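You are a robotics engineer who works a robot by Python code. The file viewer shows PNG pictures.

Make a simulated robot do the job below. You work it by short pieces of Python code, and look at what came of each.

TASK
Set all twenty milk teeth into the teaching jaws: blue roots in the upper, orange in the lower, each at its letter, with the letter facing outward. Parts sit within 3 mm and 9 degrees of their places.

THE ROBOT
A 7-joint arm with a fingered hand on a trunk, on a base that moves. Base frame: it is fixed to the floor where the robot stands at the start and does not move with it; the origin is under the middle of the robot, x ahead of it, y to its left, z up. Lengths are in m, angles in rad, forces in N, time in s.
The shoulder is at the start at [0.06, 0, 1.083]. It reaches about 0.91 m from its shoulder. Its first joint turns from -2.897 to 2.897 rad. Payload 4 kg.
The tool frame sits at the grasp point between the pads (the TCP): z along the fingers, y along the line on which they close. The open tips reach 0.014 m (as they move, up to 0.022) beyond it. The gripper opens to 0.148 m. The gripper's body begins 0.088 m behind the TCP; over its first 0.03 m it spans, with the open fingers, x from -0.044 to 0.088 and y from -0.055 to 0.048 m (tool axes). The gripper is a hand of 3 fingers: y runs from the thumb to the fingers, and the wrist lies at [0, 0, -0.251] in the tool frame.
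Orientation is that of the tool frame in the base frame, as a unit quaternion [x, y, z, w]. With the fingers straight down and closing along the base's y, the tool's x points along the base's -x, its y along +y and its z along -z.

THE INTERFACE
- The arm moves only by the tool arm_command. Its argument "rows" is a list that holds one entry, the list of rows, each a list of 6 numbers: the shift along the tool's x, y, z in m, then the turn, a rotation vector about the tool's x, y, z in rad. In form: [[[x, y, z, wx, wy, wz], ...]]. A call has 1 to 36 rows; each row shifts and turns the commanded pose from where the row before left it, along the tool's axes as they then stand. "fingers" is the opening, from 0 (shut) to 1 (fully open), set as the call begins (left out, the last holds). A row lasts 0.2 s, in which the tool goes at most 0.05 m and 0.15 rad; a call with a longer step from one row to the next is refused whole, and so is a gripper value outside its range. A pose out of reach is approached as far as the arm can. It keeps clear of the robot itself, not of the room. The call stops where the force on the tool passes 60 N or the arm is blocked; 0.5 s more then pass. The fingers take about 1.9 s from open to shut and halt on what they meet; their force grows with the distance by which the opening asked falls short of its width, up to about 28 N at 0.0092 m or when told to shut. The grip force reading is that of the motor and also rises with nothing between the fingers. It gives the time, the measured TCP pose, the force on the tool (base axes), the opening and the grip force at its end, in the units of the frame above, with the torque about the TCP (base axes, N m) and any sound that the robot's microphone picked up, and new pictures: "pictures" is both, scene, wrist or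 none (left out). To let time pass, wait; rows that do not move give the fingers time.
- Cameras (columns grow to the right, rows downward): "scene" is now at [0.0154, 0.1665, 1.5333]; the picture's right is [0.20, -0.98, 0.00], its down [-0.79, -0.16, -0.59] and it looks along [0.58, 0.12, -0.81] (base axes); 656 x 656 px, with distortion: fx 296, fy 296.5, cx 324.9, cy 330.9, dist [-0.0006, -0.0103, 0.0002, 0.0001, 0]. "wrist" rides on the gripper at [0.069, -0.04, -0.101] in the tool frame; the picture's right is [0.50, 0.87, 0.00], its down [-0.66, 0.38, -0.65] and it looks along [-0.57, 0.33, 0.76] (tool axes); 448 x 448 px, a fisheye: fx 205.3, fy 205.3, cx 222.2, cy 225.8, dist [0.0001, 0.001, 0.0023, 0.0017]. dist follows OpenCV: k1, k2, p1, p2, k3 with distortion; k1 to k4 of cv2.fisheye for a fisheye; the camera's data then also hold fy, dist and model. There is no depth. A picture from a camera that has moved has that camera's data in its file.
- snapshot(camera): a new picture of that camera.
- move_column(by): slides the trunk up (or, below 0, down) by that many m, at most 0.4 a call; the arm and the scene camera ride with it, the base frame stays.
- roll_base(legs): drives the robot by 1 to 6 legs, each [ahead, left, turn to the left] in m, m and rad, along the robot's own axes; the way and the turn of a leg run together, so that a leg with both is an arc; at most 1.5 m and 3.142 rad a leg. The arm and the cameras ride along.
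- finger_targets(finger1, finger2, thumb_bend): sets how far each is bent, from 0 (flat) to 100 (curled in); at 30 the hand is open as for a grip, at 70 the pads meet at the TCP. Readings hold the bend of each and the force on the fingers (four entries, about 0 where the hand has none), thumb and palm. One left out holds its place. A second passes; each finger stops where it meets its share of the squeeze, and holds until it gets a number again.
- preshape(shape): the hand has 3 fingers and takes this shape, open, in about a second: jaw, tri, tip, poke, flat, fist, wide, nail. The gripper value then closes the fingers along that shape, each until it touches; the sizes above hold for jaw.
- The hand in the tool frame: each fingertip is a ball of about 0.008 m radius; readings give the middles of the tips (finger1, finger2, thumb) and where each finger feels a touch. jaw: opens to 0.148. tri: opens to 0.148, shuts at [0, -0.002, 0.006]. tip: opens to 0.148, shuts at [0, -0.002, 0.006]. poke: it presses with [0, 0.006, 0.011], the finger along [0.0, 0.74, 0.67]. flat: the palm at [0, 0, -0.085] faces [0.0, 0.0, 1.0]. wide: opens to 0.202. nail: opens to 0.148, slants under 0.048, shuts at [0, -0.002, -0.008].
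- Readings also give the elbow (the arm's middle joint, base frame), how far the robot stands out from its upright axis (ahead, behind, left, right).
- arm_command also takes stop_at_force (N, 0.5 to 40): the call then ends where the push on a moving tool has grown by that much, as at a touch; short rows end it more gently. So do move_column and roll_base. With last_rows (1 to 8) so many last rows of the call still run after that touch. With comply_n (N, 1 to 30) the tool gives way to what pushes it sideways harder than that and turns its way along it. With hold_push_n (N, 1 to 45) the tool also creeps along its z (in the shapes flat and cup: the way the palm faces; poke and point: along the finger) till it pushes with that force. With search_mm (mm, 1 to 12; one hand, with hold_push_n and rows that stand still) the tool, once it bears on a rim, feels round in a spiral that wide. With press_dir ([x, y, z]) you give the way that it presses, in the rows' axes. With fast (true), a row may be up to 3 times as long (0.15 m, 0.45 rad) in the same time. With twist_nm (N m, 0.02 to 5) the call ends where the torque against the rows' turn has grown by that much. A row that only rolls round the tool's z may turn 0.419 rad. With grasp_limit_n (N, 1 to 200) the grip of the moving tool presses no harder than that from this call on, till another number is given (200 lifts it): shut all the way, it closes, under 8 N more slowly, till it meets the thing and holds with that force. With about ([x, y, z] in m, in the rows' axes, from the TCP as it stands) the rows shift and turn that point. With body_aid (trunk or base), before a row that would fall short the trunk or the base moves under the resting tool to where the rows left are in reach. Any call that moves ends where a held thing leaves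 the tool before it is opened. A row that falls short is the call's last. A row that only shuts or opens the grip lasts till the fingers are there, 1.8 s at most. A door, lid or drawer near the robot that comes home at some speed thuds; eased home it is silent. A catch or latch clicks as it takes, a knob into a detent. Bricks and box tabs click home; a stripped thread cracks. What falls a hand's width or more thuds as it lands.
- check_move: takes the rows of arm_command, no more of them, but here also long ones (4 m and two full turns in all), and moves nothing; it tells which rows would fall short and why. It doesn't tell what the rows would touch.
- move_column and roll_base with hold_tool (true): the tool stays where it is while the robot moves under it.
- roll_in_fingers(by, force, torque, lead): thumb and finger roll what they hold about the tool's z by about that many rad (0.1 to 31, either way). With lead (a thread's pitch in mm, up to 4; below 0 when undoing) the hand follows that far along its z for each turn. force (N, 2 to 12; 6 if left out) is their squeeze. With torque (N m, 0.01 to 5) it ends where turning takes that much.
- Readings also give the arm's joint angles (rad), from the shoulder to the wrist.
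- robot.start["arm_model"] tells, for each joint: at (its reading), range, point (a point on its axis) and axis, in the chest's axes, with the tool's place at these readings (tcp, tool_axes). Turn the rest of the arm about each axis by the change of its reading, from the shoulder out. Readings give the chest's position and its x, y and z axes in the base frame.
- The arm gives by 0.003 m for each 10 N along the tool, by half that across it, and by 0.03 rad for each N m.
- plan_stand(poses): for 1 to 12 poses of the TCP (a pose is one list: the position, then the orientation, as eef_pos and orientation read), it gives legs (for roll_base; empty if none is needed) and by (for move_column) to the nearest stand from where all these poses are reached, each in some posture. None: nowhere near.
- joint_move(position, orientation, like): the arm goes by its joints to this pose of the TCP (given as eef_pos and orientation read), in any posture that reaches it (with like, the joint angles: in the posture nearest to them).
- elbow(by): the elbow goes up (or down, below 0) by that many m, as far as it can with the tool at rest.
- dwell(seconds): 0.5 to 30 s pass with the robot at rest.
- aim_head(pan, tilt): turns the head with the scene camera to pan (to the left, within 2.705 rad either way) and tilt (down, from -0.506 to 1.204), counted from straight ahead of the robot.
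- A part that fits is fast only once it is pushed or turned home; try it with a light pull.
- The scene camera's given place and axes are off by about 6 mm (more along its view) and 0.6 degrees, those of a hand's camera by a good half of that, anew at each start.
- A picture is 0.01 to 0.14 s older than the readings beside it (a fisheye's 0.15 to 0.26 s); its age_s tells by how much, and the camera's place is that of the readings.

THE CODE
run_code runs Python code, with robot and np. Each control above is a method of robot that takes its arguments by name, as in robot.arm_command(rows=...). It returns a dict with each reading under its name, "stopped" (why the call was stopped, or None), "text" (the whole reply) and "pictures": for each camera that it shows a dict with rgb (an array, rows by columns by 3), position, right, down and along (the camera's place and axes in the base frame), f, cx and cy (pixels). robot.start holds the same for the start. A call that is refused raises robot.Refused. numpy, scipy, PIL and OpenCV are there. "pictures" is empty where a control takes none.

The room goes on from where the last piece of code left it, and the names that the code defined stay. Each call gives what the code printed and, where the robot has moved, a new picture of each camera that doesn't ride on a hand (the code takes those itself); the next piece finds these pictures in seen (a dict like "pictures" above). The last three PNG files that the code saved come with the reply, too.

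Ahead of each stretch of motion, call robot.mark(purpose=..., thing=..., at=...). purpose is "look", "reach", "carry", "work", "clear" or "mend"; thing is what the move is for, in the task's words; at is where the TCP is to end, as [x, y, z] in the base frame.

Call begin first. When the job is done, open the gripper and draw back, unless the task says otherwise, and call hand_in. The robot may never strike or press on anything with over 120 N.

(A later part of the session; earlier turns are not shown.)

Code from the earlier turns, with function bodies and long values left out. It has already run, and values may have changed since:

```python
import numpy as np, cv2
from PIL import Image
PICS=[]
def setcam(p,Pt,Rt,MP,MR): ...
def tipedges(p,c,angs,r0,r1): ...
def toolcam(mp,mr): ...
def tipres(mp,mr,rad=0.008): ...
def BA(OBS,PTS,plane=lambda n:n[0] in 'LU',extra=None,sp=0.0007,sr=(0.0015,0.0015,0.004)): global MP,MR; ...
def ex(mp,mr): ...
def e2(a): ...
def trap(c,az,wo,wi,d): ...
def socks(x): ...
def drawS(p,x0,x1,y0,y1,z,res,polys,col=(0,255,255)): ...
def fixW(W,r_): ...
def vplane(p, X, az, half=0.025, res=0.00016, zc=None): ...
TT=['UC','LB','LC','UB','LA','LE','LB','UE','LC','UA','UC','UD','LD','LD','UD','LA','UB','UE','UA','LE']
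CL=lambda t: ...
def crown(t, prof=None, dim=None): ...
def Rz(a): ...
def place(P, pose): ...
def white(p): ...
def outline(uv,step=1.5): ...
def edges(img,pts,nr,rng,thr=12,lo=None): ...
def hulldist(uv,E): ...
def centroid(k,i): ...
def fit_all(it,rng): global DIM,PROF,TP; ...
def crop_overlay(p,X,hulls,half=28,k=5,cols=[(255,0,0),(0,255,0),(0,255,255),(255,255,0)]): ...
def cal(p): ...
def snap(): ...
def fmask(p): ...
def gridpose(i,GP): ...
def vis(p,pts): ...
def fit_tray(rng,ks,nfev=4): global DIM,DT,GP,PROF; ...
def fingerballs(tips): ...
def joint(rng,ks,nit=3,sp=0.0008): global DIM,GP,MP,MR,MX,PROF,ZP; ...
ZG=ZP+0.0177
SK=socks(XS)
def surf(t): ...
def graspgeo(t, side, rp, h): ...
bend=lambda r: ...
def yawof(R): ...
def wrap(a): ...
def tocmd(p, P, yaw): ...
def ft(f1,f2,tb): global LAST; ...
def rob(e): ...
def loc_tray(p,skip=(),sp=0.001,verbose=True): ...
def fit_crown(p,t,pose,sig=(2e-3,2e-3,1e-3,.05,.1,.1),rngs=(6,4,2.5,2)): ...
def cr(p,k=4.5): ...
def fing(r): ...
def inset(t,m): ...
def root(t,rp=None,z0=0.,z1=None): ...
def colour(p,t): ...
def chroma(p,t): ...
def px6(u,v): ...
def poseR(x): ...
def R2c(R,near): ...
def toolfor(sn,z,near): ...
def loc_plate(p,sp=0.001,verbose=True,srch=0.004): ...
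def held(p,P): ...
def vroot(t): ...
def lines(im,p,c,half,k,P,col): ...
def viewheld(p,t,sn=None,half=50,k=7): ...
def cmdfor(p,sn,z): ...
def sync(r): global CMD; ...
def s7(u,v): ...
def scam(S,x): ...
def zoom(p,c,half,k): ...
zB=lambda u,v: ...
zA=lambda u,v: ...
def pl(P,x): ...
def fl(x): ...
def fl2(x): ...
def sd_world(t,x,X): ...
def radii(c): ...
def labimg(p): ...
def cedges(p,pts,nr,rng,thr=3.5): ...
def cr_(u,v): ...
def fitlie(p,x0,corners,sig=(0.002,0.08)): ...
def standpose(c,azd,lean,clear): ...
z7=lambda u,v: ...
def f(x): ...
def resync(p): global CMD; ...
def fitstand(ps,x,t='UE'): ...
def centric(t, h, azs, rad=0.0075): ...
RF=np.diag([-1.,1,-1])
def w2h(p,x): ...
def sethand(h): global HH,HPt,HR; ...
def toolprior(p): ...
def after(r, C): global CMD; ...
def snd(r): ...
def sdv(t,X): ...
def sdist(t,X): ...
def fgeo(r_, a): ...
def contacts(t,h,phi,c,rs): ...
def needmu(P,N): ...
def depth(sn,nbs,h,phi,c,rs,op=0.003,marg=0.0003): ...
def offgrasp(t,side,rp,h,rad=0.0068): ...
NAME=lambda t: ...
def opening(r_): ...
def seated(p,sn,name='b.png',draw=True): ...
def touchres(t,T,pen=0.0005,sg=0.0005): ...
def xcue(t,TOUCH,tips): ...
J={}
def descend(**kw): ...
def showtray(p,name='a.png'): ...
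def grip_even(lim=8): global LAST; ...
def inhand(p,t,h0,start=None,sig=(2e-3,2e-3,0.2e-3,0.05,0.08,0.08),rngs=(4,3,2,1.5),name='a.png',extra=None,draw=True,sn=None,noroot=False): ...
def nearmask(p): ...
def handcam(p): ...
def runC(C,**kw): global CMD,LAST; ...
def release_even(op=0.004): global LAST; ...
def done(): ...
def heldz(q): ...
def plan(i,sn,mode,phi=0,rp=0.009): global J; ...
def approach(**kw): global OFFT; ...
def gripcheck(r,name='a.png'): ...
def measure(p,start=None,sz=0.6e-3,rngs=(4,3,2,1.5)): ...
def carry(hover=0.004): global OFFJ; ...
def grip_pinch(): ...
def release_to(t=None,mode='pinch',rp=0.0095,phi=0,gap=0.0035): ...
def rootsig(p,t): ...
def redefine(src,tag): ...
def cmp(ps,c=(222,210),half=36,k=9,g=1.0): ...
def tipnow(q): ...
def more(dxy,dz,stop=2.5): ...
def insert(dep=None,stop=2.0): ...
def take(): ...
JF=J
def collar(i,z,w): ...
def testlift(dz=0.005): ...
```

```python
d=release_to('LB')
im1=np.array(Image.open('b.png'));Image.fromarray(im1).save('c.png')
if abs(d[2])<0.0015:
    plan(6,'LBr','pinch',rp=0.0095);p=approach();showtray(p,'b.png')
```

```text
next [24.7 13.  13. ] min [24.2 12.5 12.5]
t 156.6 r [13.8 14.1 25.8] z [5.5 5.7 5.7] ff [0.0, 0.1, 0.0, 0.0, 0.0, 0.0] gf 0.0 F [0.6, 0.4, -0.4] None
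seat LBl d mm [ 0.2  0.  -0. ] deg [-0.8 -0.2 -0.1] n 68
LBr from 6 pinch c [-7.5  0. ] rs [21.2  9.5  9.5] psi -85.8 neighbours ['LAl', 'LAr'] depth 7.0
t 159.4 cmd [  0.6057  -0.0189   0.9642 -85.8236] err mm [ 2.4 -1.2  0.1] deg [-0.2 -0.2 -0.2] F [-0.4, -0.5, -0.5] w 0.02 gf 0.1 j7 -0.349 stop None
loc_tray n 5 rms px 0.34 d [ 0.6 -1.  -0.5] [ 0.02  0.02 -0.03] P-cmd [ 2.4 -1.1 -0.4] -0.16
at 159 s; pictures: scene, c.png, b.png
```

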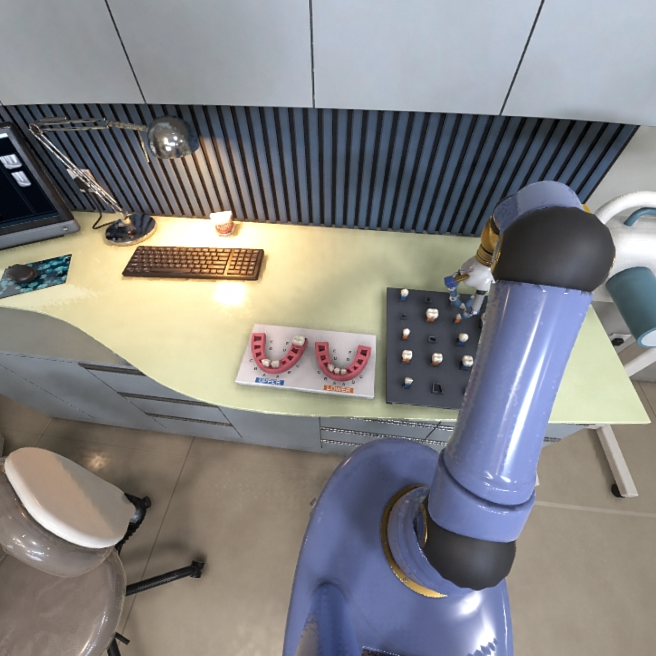

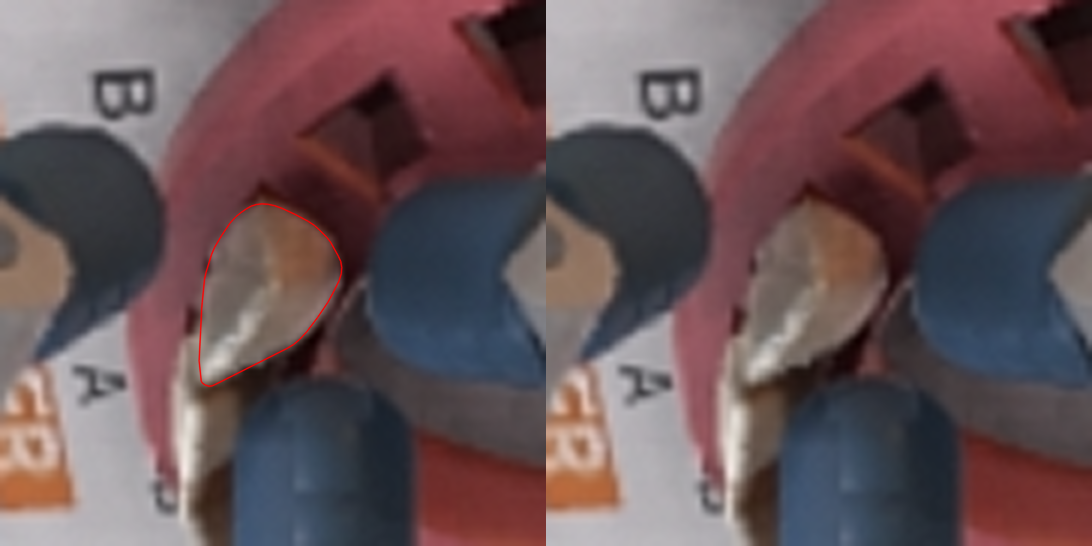

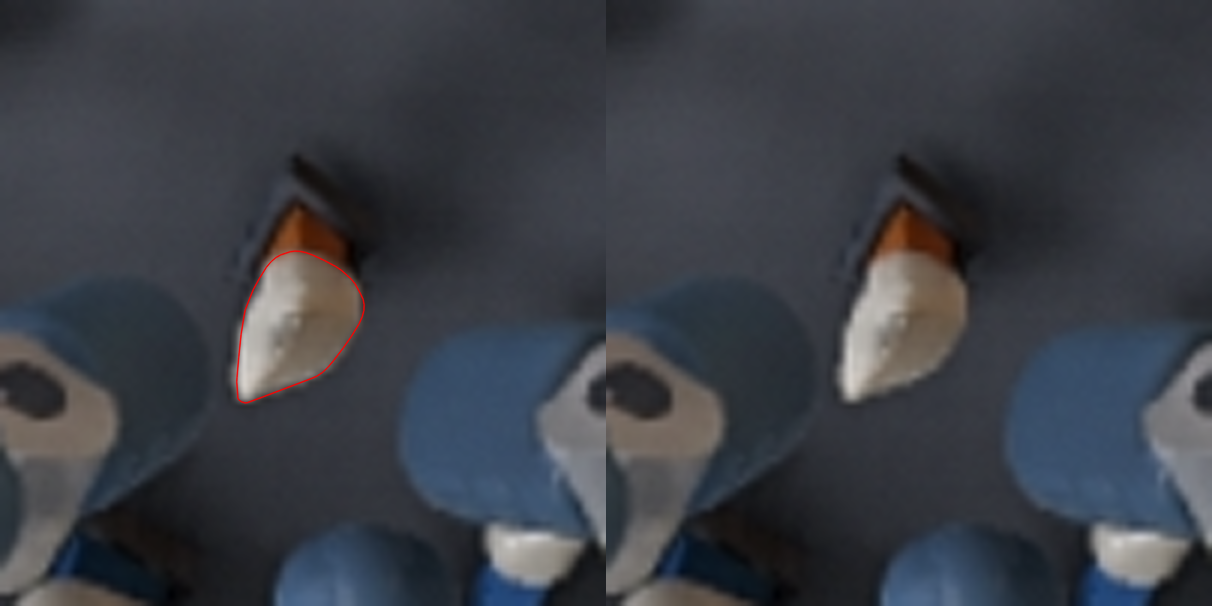

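```python
JLB=dict(held=PICS[-8])
ok=take();print(J['touch'])
if ok: testlift()
```

```text
t 160.6 cmd [  0.604   -0.0184   0.9312 -85.6585] err mm [ 1.9 -0.7 -0.7] deg [-0.2 -0.4 -0.4] F [-0.2, 0.0, -0.8] w 0.02 gf 0.1 j7 -0.356 stop None
  r [13.8 14.1 25.8] z [5.5 5.7 5.7] ff [0.0, 0.1, 0.1, 0.1, 0.0, 0.0] touch None
loc_tray n 5 rms px 0.38 d [ 0.1  0.3 -0.7] [-0.03 -0.1   0.05] P-cmd [ 1.6 -0.8 -0.3] -0.37
tooth in hand frame [  0.2  -7.2 -11.3] (picture only [  0.4  -6.8 -11.4] ) planned [  0.   -7.5 -11.3]
t 161.9 r [ 7.8  8.8 18.2] z [5.6 5.9 6.3] ff [5.5, 4.8, 0.2, 0.0, 7.1, 0.0] gf 8.6 F [-0.5, 0.0, 0.5] None
  normal slopes deg [-10.   2. -19.]
inhand d [-0.2 -0.  -0.2] yaw,tilts [-0.3  1.  -0.8] tip d [ 0.1  0.3 -0.2] n 40 0 rms 0.25 None cue [-1.3 -0.1]
grip ok True
[[[0.0033, 0.0007, 0.0046], [-0.0044, 0.0001, 0.0061], [0.0006, -0.0123, 0.0044]]]
t 163.0 cmd [  0.604   -0.0184   0.9362 -85.6585] err mm [ 1.2 -0.1 -0.3] deg [-0.2 -0.4 -0.4] F [0.2, 0.0, 0.3] w 0.0085 gf 8.7 j7 -0.354 stop None
  r [ 9.   8.8 16.9] z [5.  5.9 5.4] ff [4.9, 4.8, 0.1, 0.0, 7.0, 0.1] touch [[0.0031, 0.0009, 0.0051], [-0.004, 0.0006, 0.0062], [0.001, -0.0124, 0.0048]]
inhand d [-0.3  0.3 -0. ] yaw,tilts [-0.3  0.2 -0.3] tip d [-0.2  0.4 -0. ] n 40 0 rms 0.4 None cue [-0.4 -0.3]
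mean touch z [4.9 6.2 4.6]
at 163 s; pictures: scene, a.png, b.png
```

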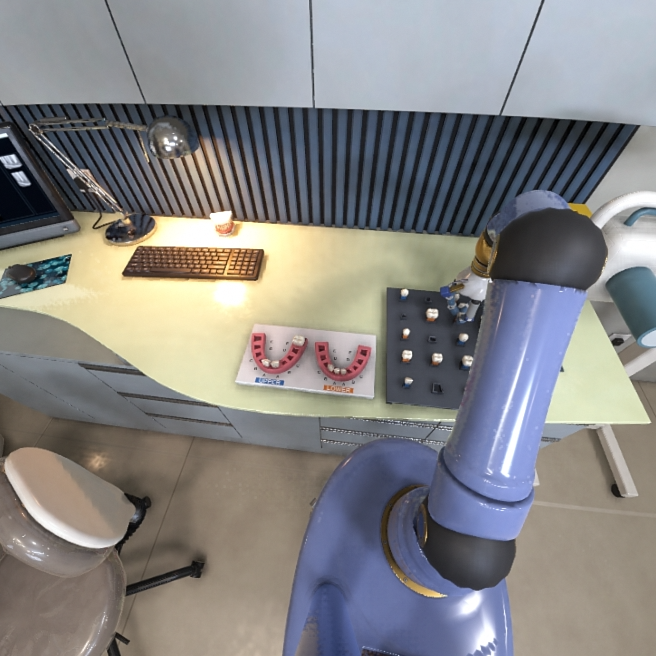

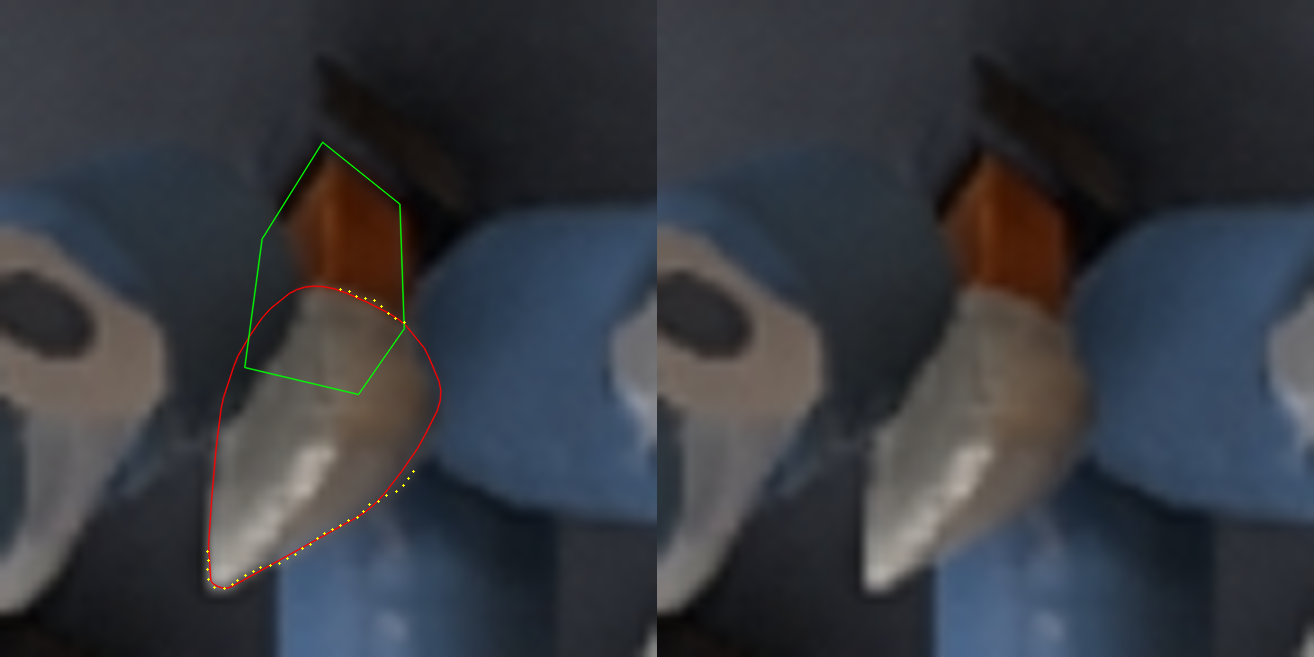

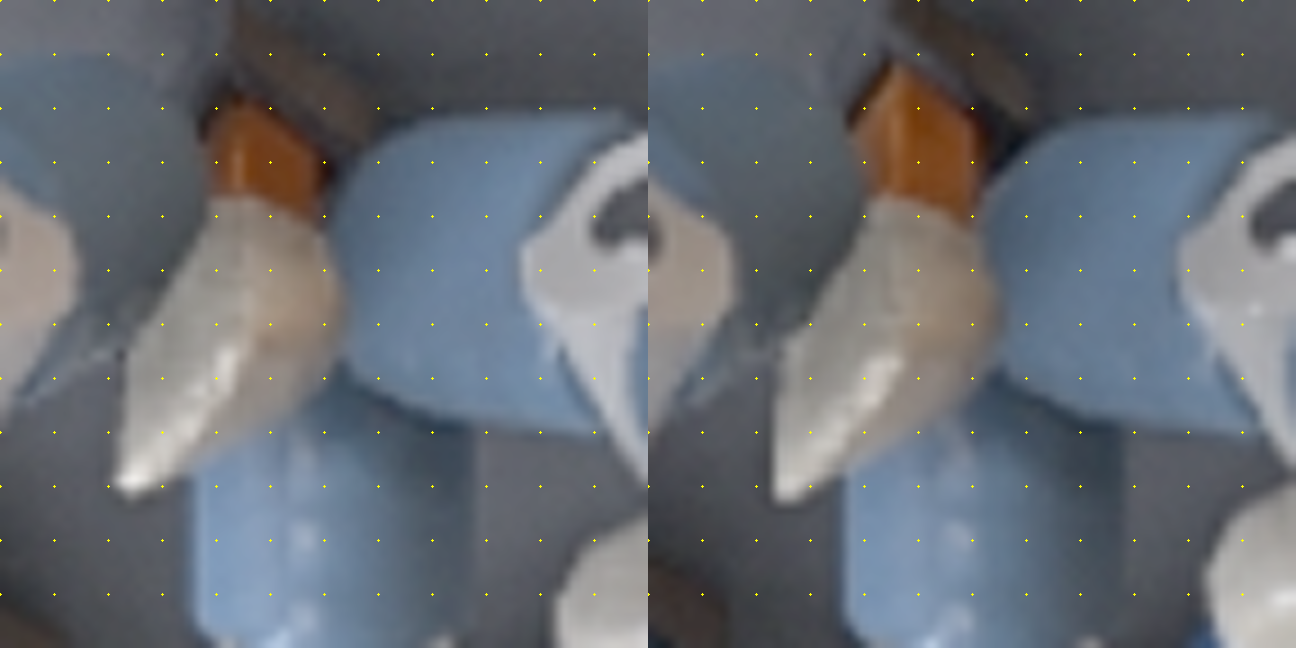

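```python
p=carry(0.006)
```

```text
t 166.1 cmd [  0.3963   0.2441   0.9458 -53.0131] err mm [ 1.9  1.6 -2.6] deg [-0.3 -0.5 -0.3] F [-0.6, -0.2, 0.1] w 0.0084 gf 8.2 j7 -0.068 stop None
  r [ 9.   8.8 16.9] z [5.  5.9 5.4] ff [5.0, 4.6, 0.0, 0.0, 6.8, 0.0] touch [[0.0025, 0.0003, 0.0057], [-0.0044, 0.0007, 0.0064], [0.0003, -0.0119, 0.005]]
loc_plate n 10 rms px 0.04 d [0.3 0.9 0.1] [-0.01  0.   -0.02] P-cmd [ 1.7  1.6 -2.5] [-0.2  -0.43 -0.25]
inhand d [-0.2  0.6  0.2] yaw,tilts [-0.   0.6 -2.7] tip d [0.8 0.8 0.2] n 40 28 rms 0.5 0.51 cue [-0.5 -0.8]
tip [1.2 1.9 4.7] crown [ 0.4  2.5 25.1]
at 166 s; pictures: scene, a.png
```

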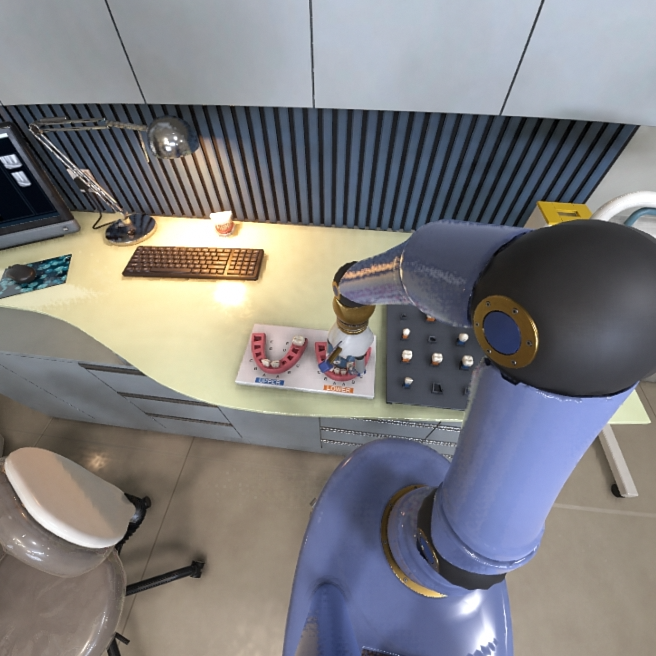

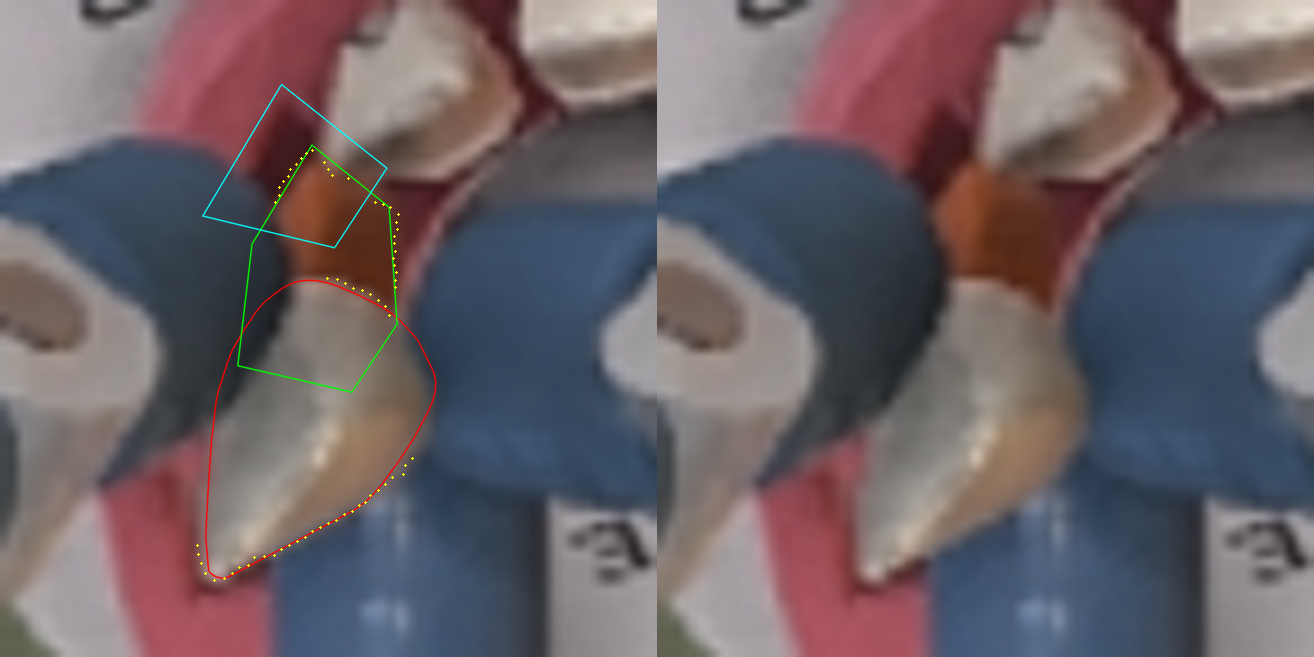

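```python
def measure(p,start=None,sz=0.9e-3,rngs=(3,2,1.5),sy=0.012):
    h=inhand(p,J['t'],J['hp'],start=HH if start is None else start,sig=(3e-3,3e-3,sz,0.03,0.1,sy if J['mode']=='pinch' else 0.05),extra=xcue(J['t'],J['touch'],p['tips']),sn=J['sn'],rngs=rngs);sethand(h)
    e=(held(p,np.array([[0,0,-0.0205],[0,0,0]]))-np.r_[SK[J['sn']]['c'],ZG])*1e3;print('tip',e[0].round(1),'crown',e[1].round(1));return p
measure(J['over']);print(RF)
Image.open('a.png').save('b.png')
r=insert(dep=0.007,stop=2.3)
```

```text
inhand d [-0.3  0.5  0. ] yaw,tilts [-0.6  0.2 -0.1] tip d [-0.3  0.6  0. ] n 41 23 rms 0.46 0.22 cue [-0.3 -0.7]
tip [0.4 2.6 4.5] crown [ 0.3  2.6 25. ]
[[-1.  0.  0.]
 [ 0.  1.  0.]
 [ 0.  0. -1.]]
t 168.0 cmd [  0.3958   0.241    0.9344 -52.5161] err mm [ 1.7  2.9 -2.1] deg [-0.2 -0.7 -0.3] F [0.1, -0.3, -0.1] w 0.0084 gf 8.2 j7 -0.082 stop None
  r [ 9.   8.8 16.9] z [5.  5.9 5.4] ff [5.0, 4.6, 0.1, 0.1, 6.8, 0.0] touch [[0.0023, 0.0005, 0.005], [-0.004, 0.0005, 0.0063], [-0.0008, -0.0127, 0.0046]]
loc_plate n 11 rms px 0.06 d [0.7 0.1 0.9] [ 0.03 -0.02 -0.02] P-cmd [ 2.3  1.4 -1.3] [-0.24 -0.56 -0.31]
tip now [ 0.5 -0.7 -5.8]
held vs estimate mm [-0.1 -0.1  0.9] [-0.6  0.7 -0.4]
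at 168 s; pictures: scene, b.png, a.png
```

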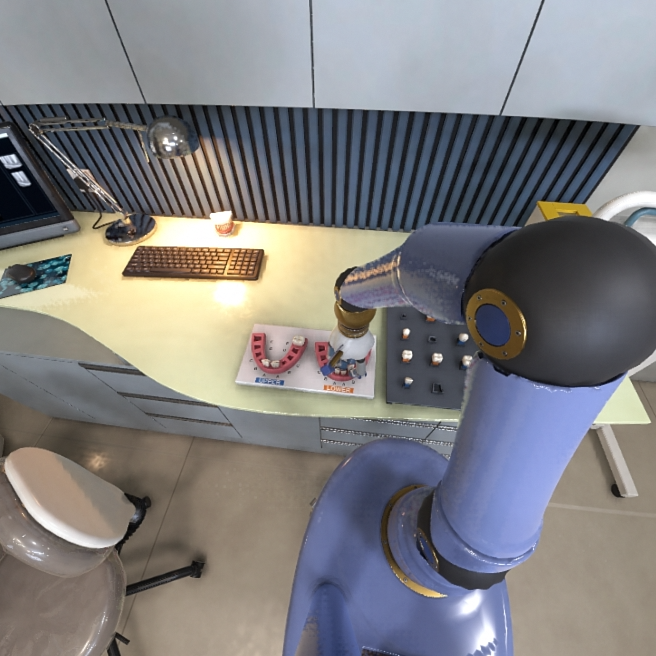

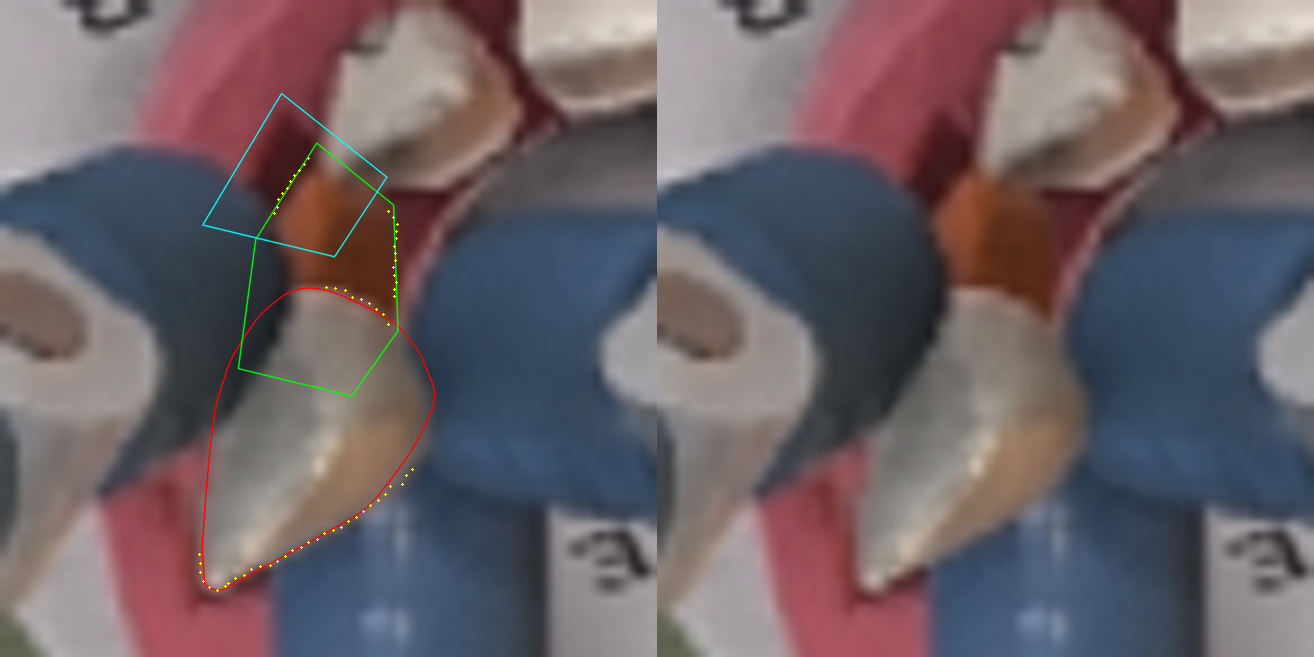

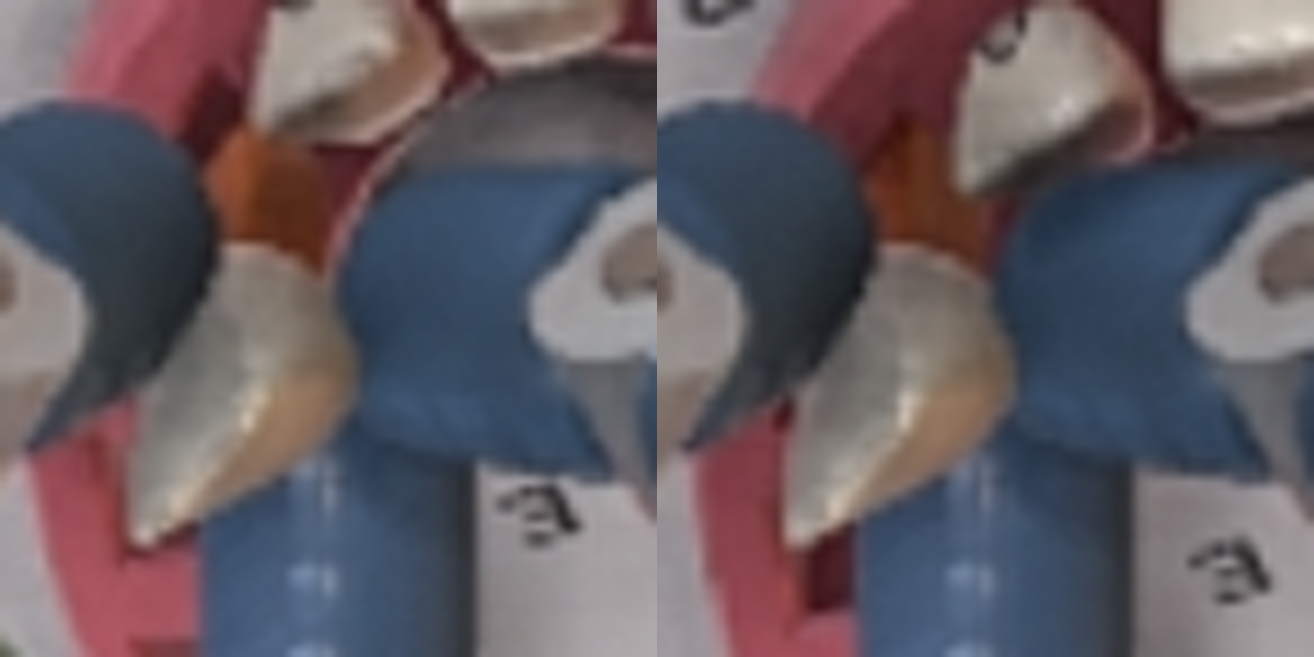

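```python
def nxt(i,sn,mode='pinch',rp=0.0095,phi=0):
    d=release_to(TT[i],rp=rp) if mode=='pinch' else None
    Image.open('b.png').save('c.png')
    if abs(d[2])<0.0018:
        plan(i,sn,mode,phi=phi,rp=rp);p=approach();showtray(p,'b.png')
nxt(2,'LCl')
```

```text
next [27.8 13.  13. ] min [24.2 12.5 12.5]
t 168.9 r [13.9 12.7 28.1] z [5.3 4.6 5.6] ff [0.0, 0.1, 0.0, 0.0, 0.1, 0.0] gf 0.1 F [0.0, 0.7, -0.5] None
seat LBr d mm [ 0.1  0.4 -0.1] deg [-0.7 -0.3 -0.3] n 66
LCl from 2 pinch c [-8.7  0. ] rs [24.3  9.5  9.5] psi -85.8 neighbours ['LBl'] depth 11.5
t 171.6 cmd [  0.673   -0.0133   0.9645 -85.8236] err mm [ 0.3 -0.8  1.3] deg [ 0.  -0.2 -0.4] F [0.8, 0.3, 0.8] w 0.0228 gf 0.0 j7 -0.305 stop None
loc_tray n 4 rms px 0.3 d [0.1 0.9 0.4] [ 0.01 -0.14  0.46] P-cmd [0.4 0.  1.1] 0.01
at 172 s; pictures: scene, c.png, b.png
```

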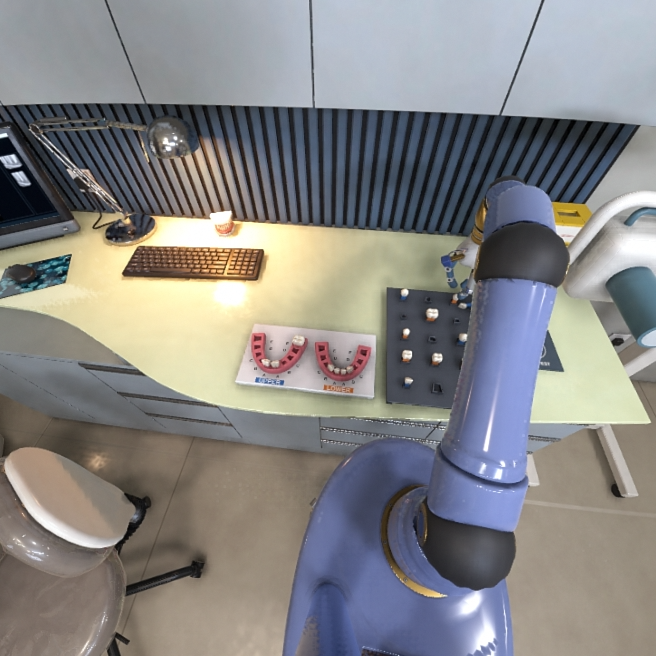

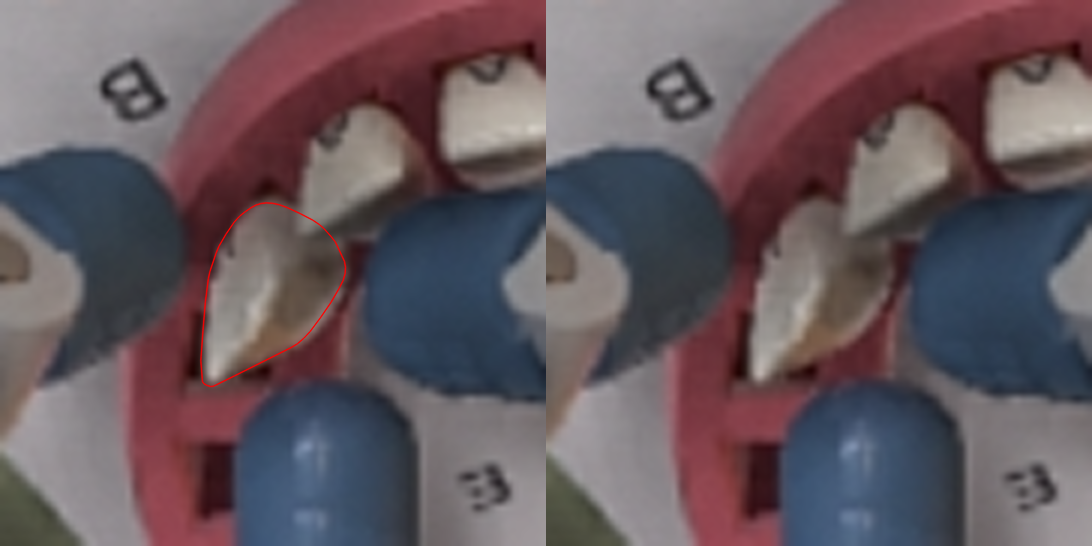

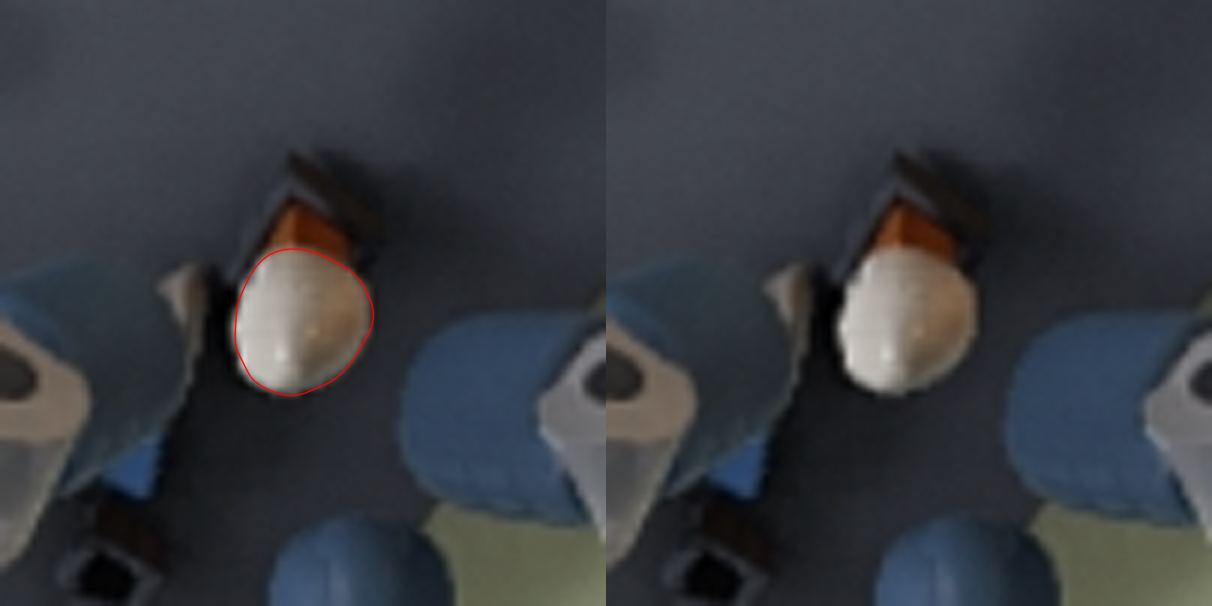

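```python
QL3=J['hover']
ok=take();print(J['touch'])
if ok: testlift()
```

```text
t 172.7 cmd [  0.675   -0.0145   0.9319 -85.8365] err mm [-0.7 -0.2 -0.5] deg [ 0.  -0.6 -0.4] F [0.8, 1.5, -0.2] w 0.0228 gf 0.1 j7 -0.311 stop None
  r [13.5 12.7 28.1] z [6.  4.6 5.6] ff [0.0, 0.0, 0.0, 0.0, 0.1, 0.1] touch None
loc_tray n 3 rms px 0.29 d [0.3 0.1 1.1] [-0.   -0.01  0.13] P-cmd [ 1.  -0.5  1.2] -0.26
tooth in hand frame [ -0.3  -9.1 -13.5] (picture only [ -0.5  -9.3 -13.5] ) planned [  0.   -8.7 -13.5]
t 174.0 r [ 8.7  8.9 19.7] z [6.  5.9 5.9] ff [4.3, 4.2, 0.1, 0.0, 6.8, 0.1] gf 7.6 F [-0.1, 0.3, 0.2] None
  normal slopes deg [5. 5. 9.]
inhand d [ 0.1  0.9 -0.2] yaw,tilts [ 0.1 -2.9  1.7] tip d [-0.5 -0.1 -0.1] n 46 0 rms 0.4 None cue [-0.3 -1.2]
grip ok True
[[[0.0034, -0.0006, 0.0065], [-0.0047, -0.0002, 0.0064], [-0.0005, -0.0154, 0.0068]]]
t 175.1 cmd [  0.675   -0.0145   0.9369 -85.8365] err mm [0.5 1.  0.5] deg [ 0.  -0.6 -0.4] F [0.4, 0.3, -0.9] w 0.0109 gf 9.1 j7 -0.309 stop None
  r [10.   8.9 19.7] z [6.1 5.9 7.2] ff [4.9, 4.7, 0.1, 0.0, 8.1, 0.0] touch [[0.0039, 0.0, 0.0062], [-0.0038, 0.0007, 0.0064], [0.0002, -0.0155, 0.0071]]
inhand d [-0.   1.  -0.1] yaw,tilts [-0.  -3.2  1.5] tip d [-0.6 -0.2 -0.1] n 44 0 rms 0.45 None cue [-0.1 -1.2]
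mean touch z [6.4 6.4 7. ]
at 175 s; pictures: scene, a.png, b.png
```

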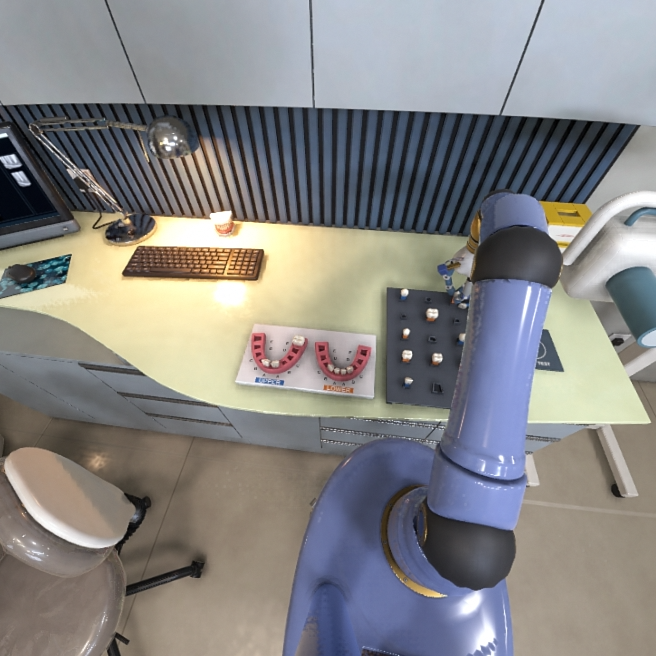

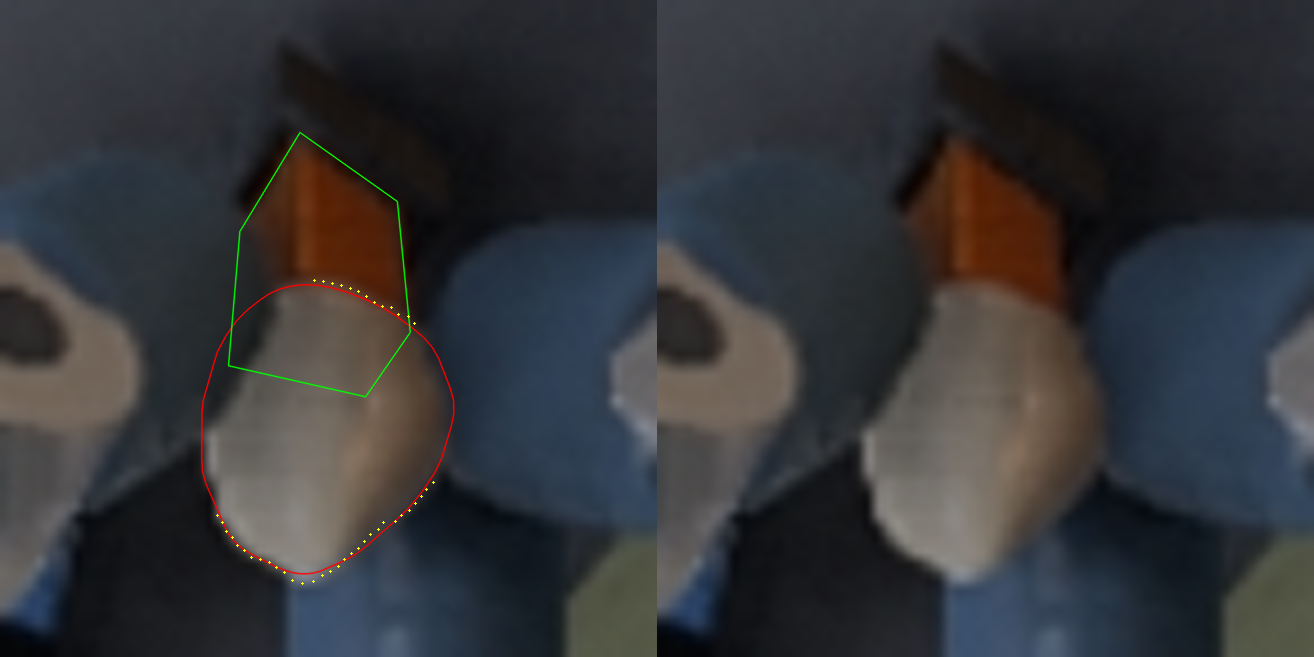

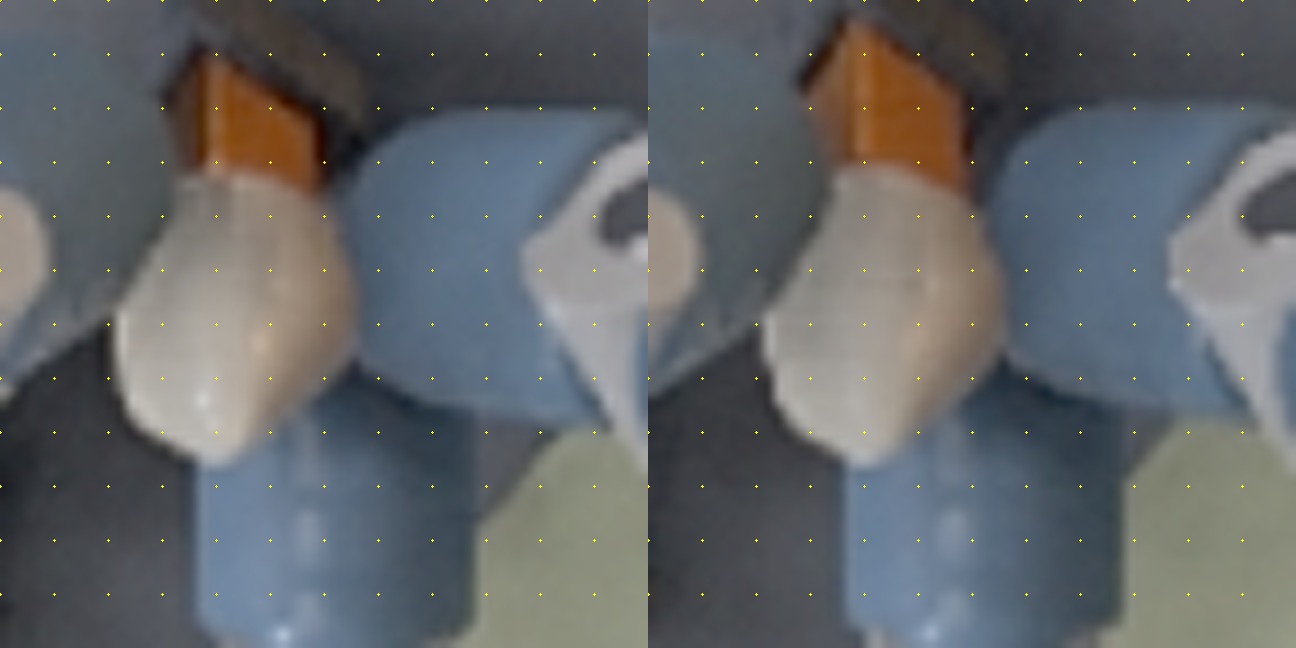

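```python
l0=J['lift'];r=testlift(0.0026);cmp([l0,J['lift']])
```

```text
t 176.0 cmd [  0.675   -0.0145   0.9395 -85.8365] err mm [ 1.9 -0.3 -0.4] deg [ 0.  -0.6 -0.4] F [-0.1, 0.2, -0.6] w 0.0109 gf 8.6 j7 -0.309 stop None
  r [10.   8.9 19.7] z [6.1 5.9 7.2] ff [5.1, 4.7, 0.1, 0.0, 8.0, 0.1] touch [[0.0038, 0.0006, 0.0064], [-0.0036, -0.0011, 0.0065], [-0.0001, -0.015, 0.0072]]
inhand d [-0.1  1.  -0. ] yaw,tilts [ 0.  -3.3  1.6] tip d [-0.7 -0.2  0. ] n 45 0 rms 0.44 None cue [-0.2 -0.2]
mean touch z [6.4 6.4 7. ]
at 176 s; pictures: scene, a.png, b.png
```

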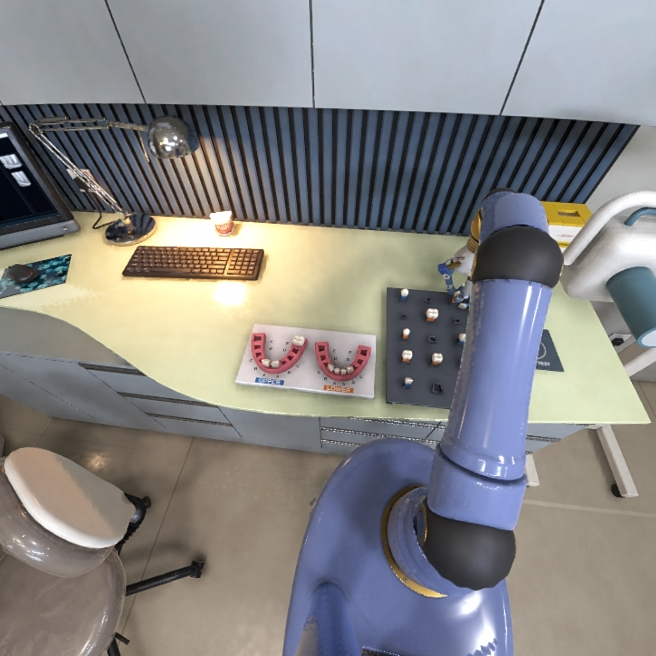

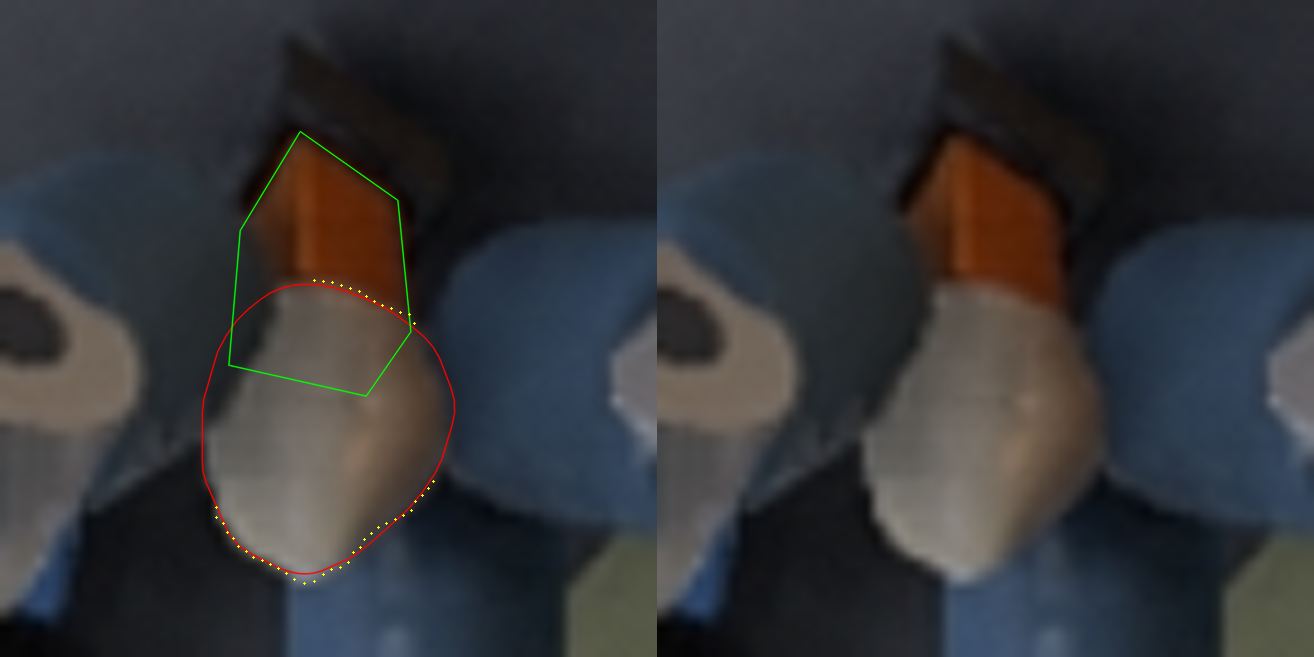

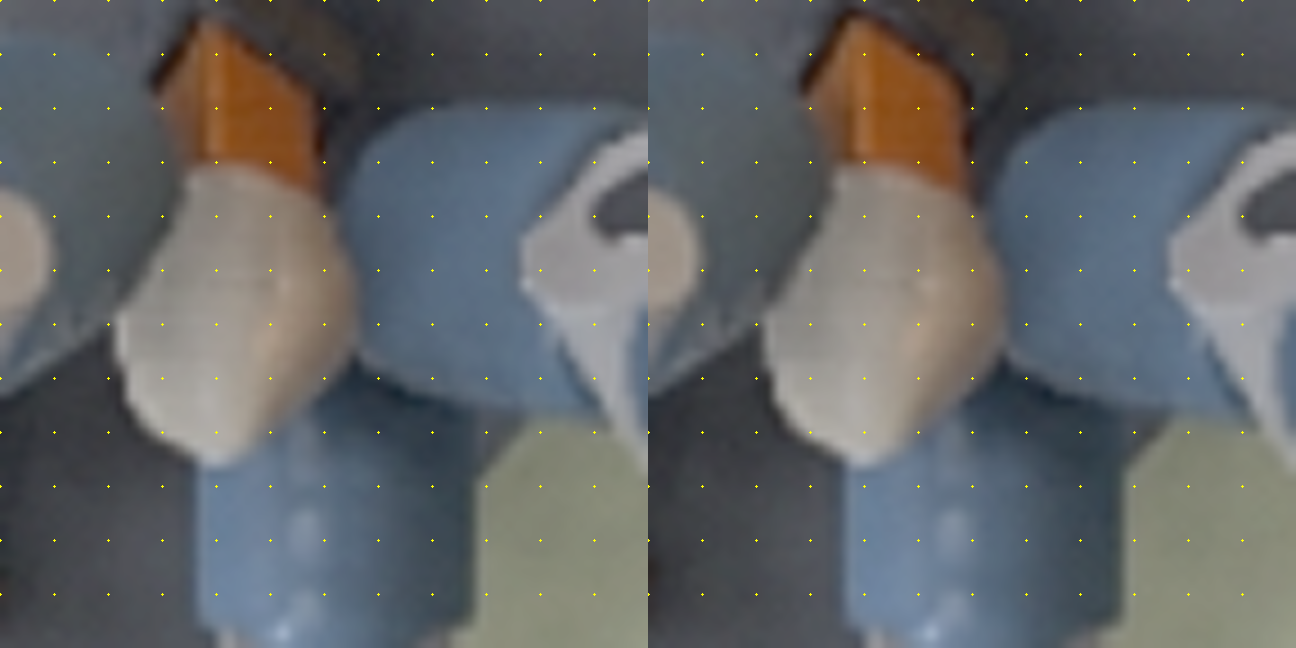

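```python
p=carry(0.006);cmp([J['lift'],p])
```

```text
t 179.3 cmd [   0.4035    0.2888    0.947  -138.8032] err mm [ 0.3  1.  -2.9] deg [-0.1 -0.2 -0.1] F [0.8, -0.3, 0.5] w 0.0108 gf 8.1 j7 1.48 stop None
  r [10.   8.9 19.5] z [6.1 5.9 6.5] ff [4.8, 4.5, 0.0, 0.0, 7.6, 0.1] touch [[0.0046, 0.0002, 0.0063], [-0.004, 0.0001, 0.0061], [0.0001, -0.0153, 0.0063]]
loc_plate n 7 rms px 0.06 d [-0.5 -1.2  0.4] [-0.02 -0.   -0.17] P-cmd [ 0.9  0.4 -2.3] [-0.08 -0.39 -0.35]
inhand d [-0.4  0.8  0.6] yaw,tilts [-1.  -3.8  0.6] tip d [-0.7 -0.6  0.6] n 43 33 rms 0.31 0.59 cue [-0.5 -0.6]
tip [-0.8 -0.9  3.8] crown [-0.6 -0.8 24.3]
at 179 s; pictures: scene, a.png, b.png
```

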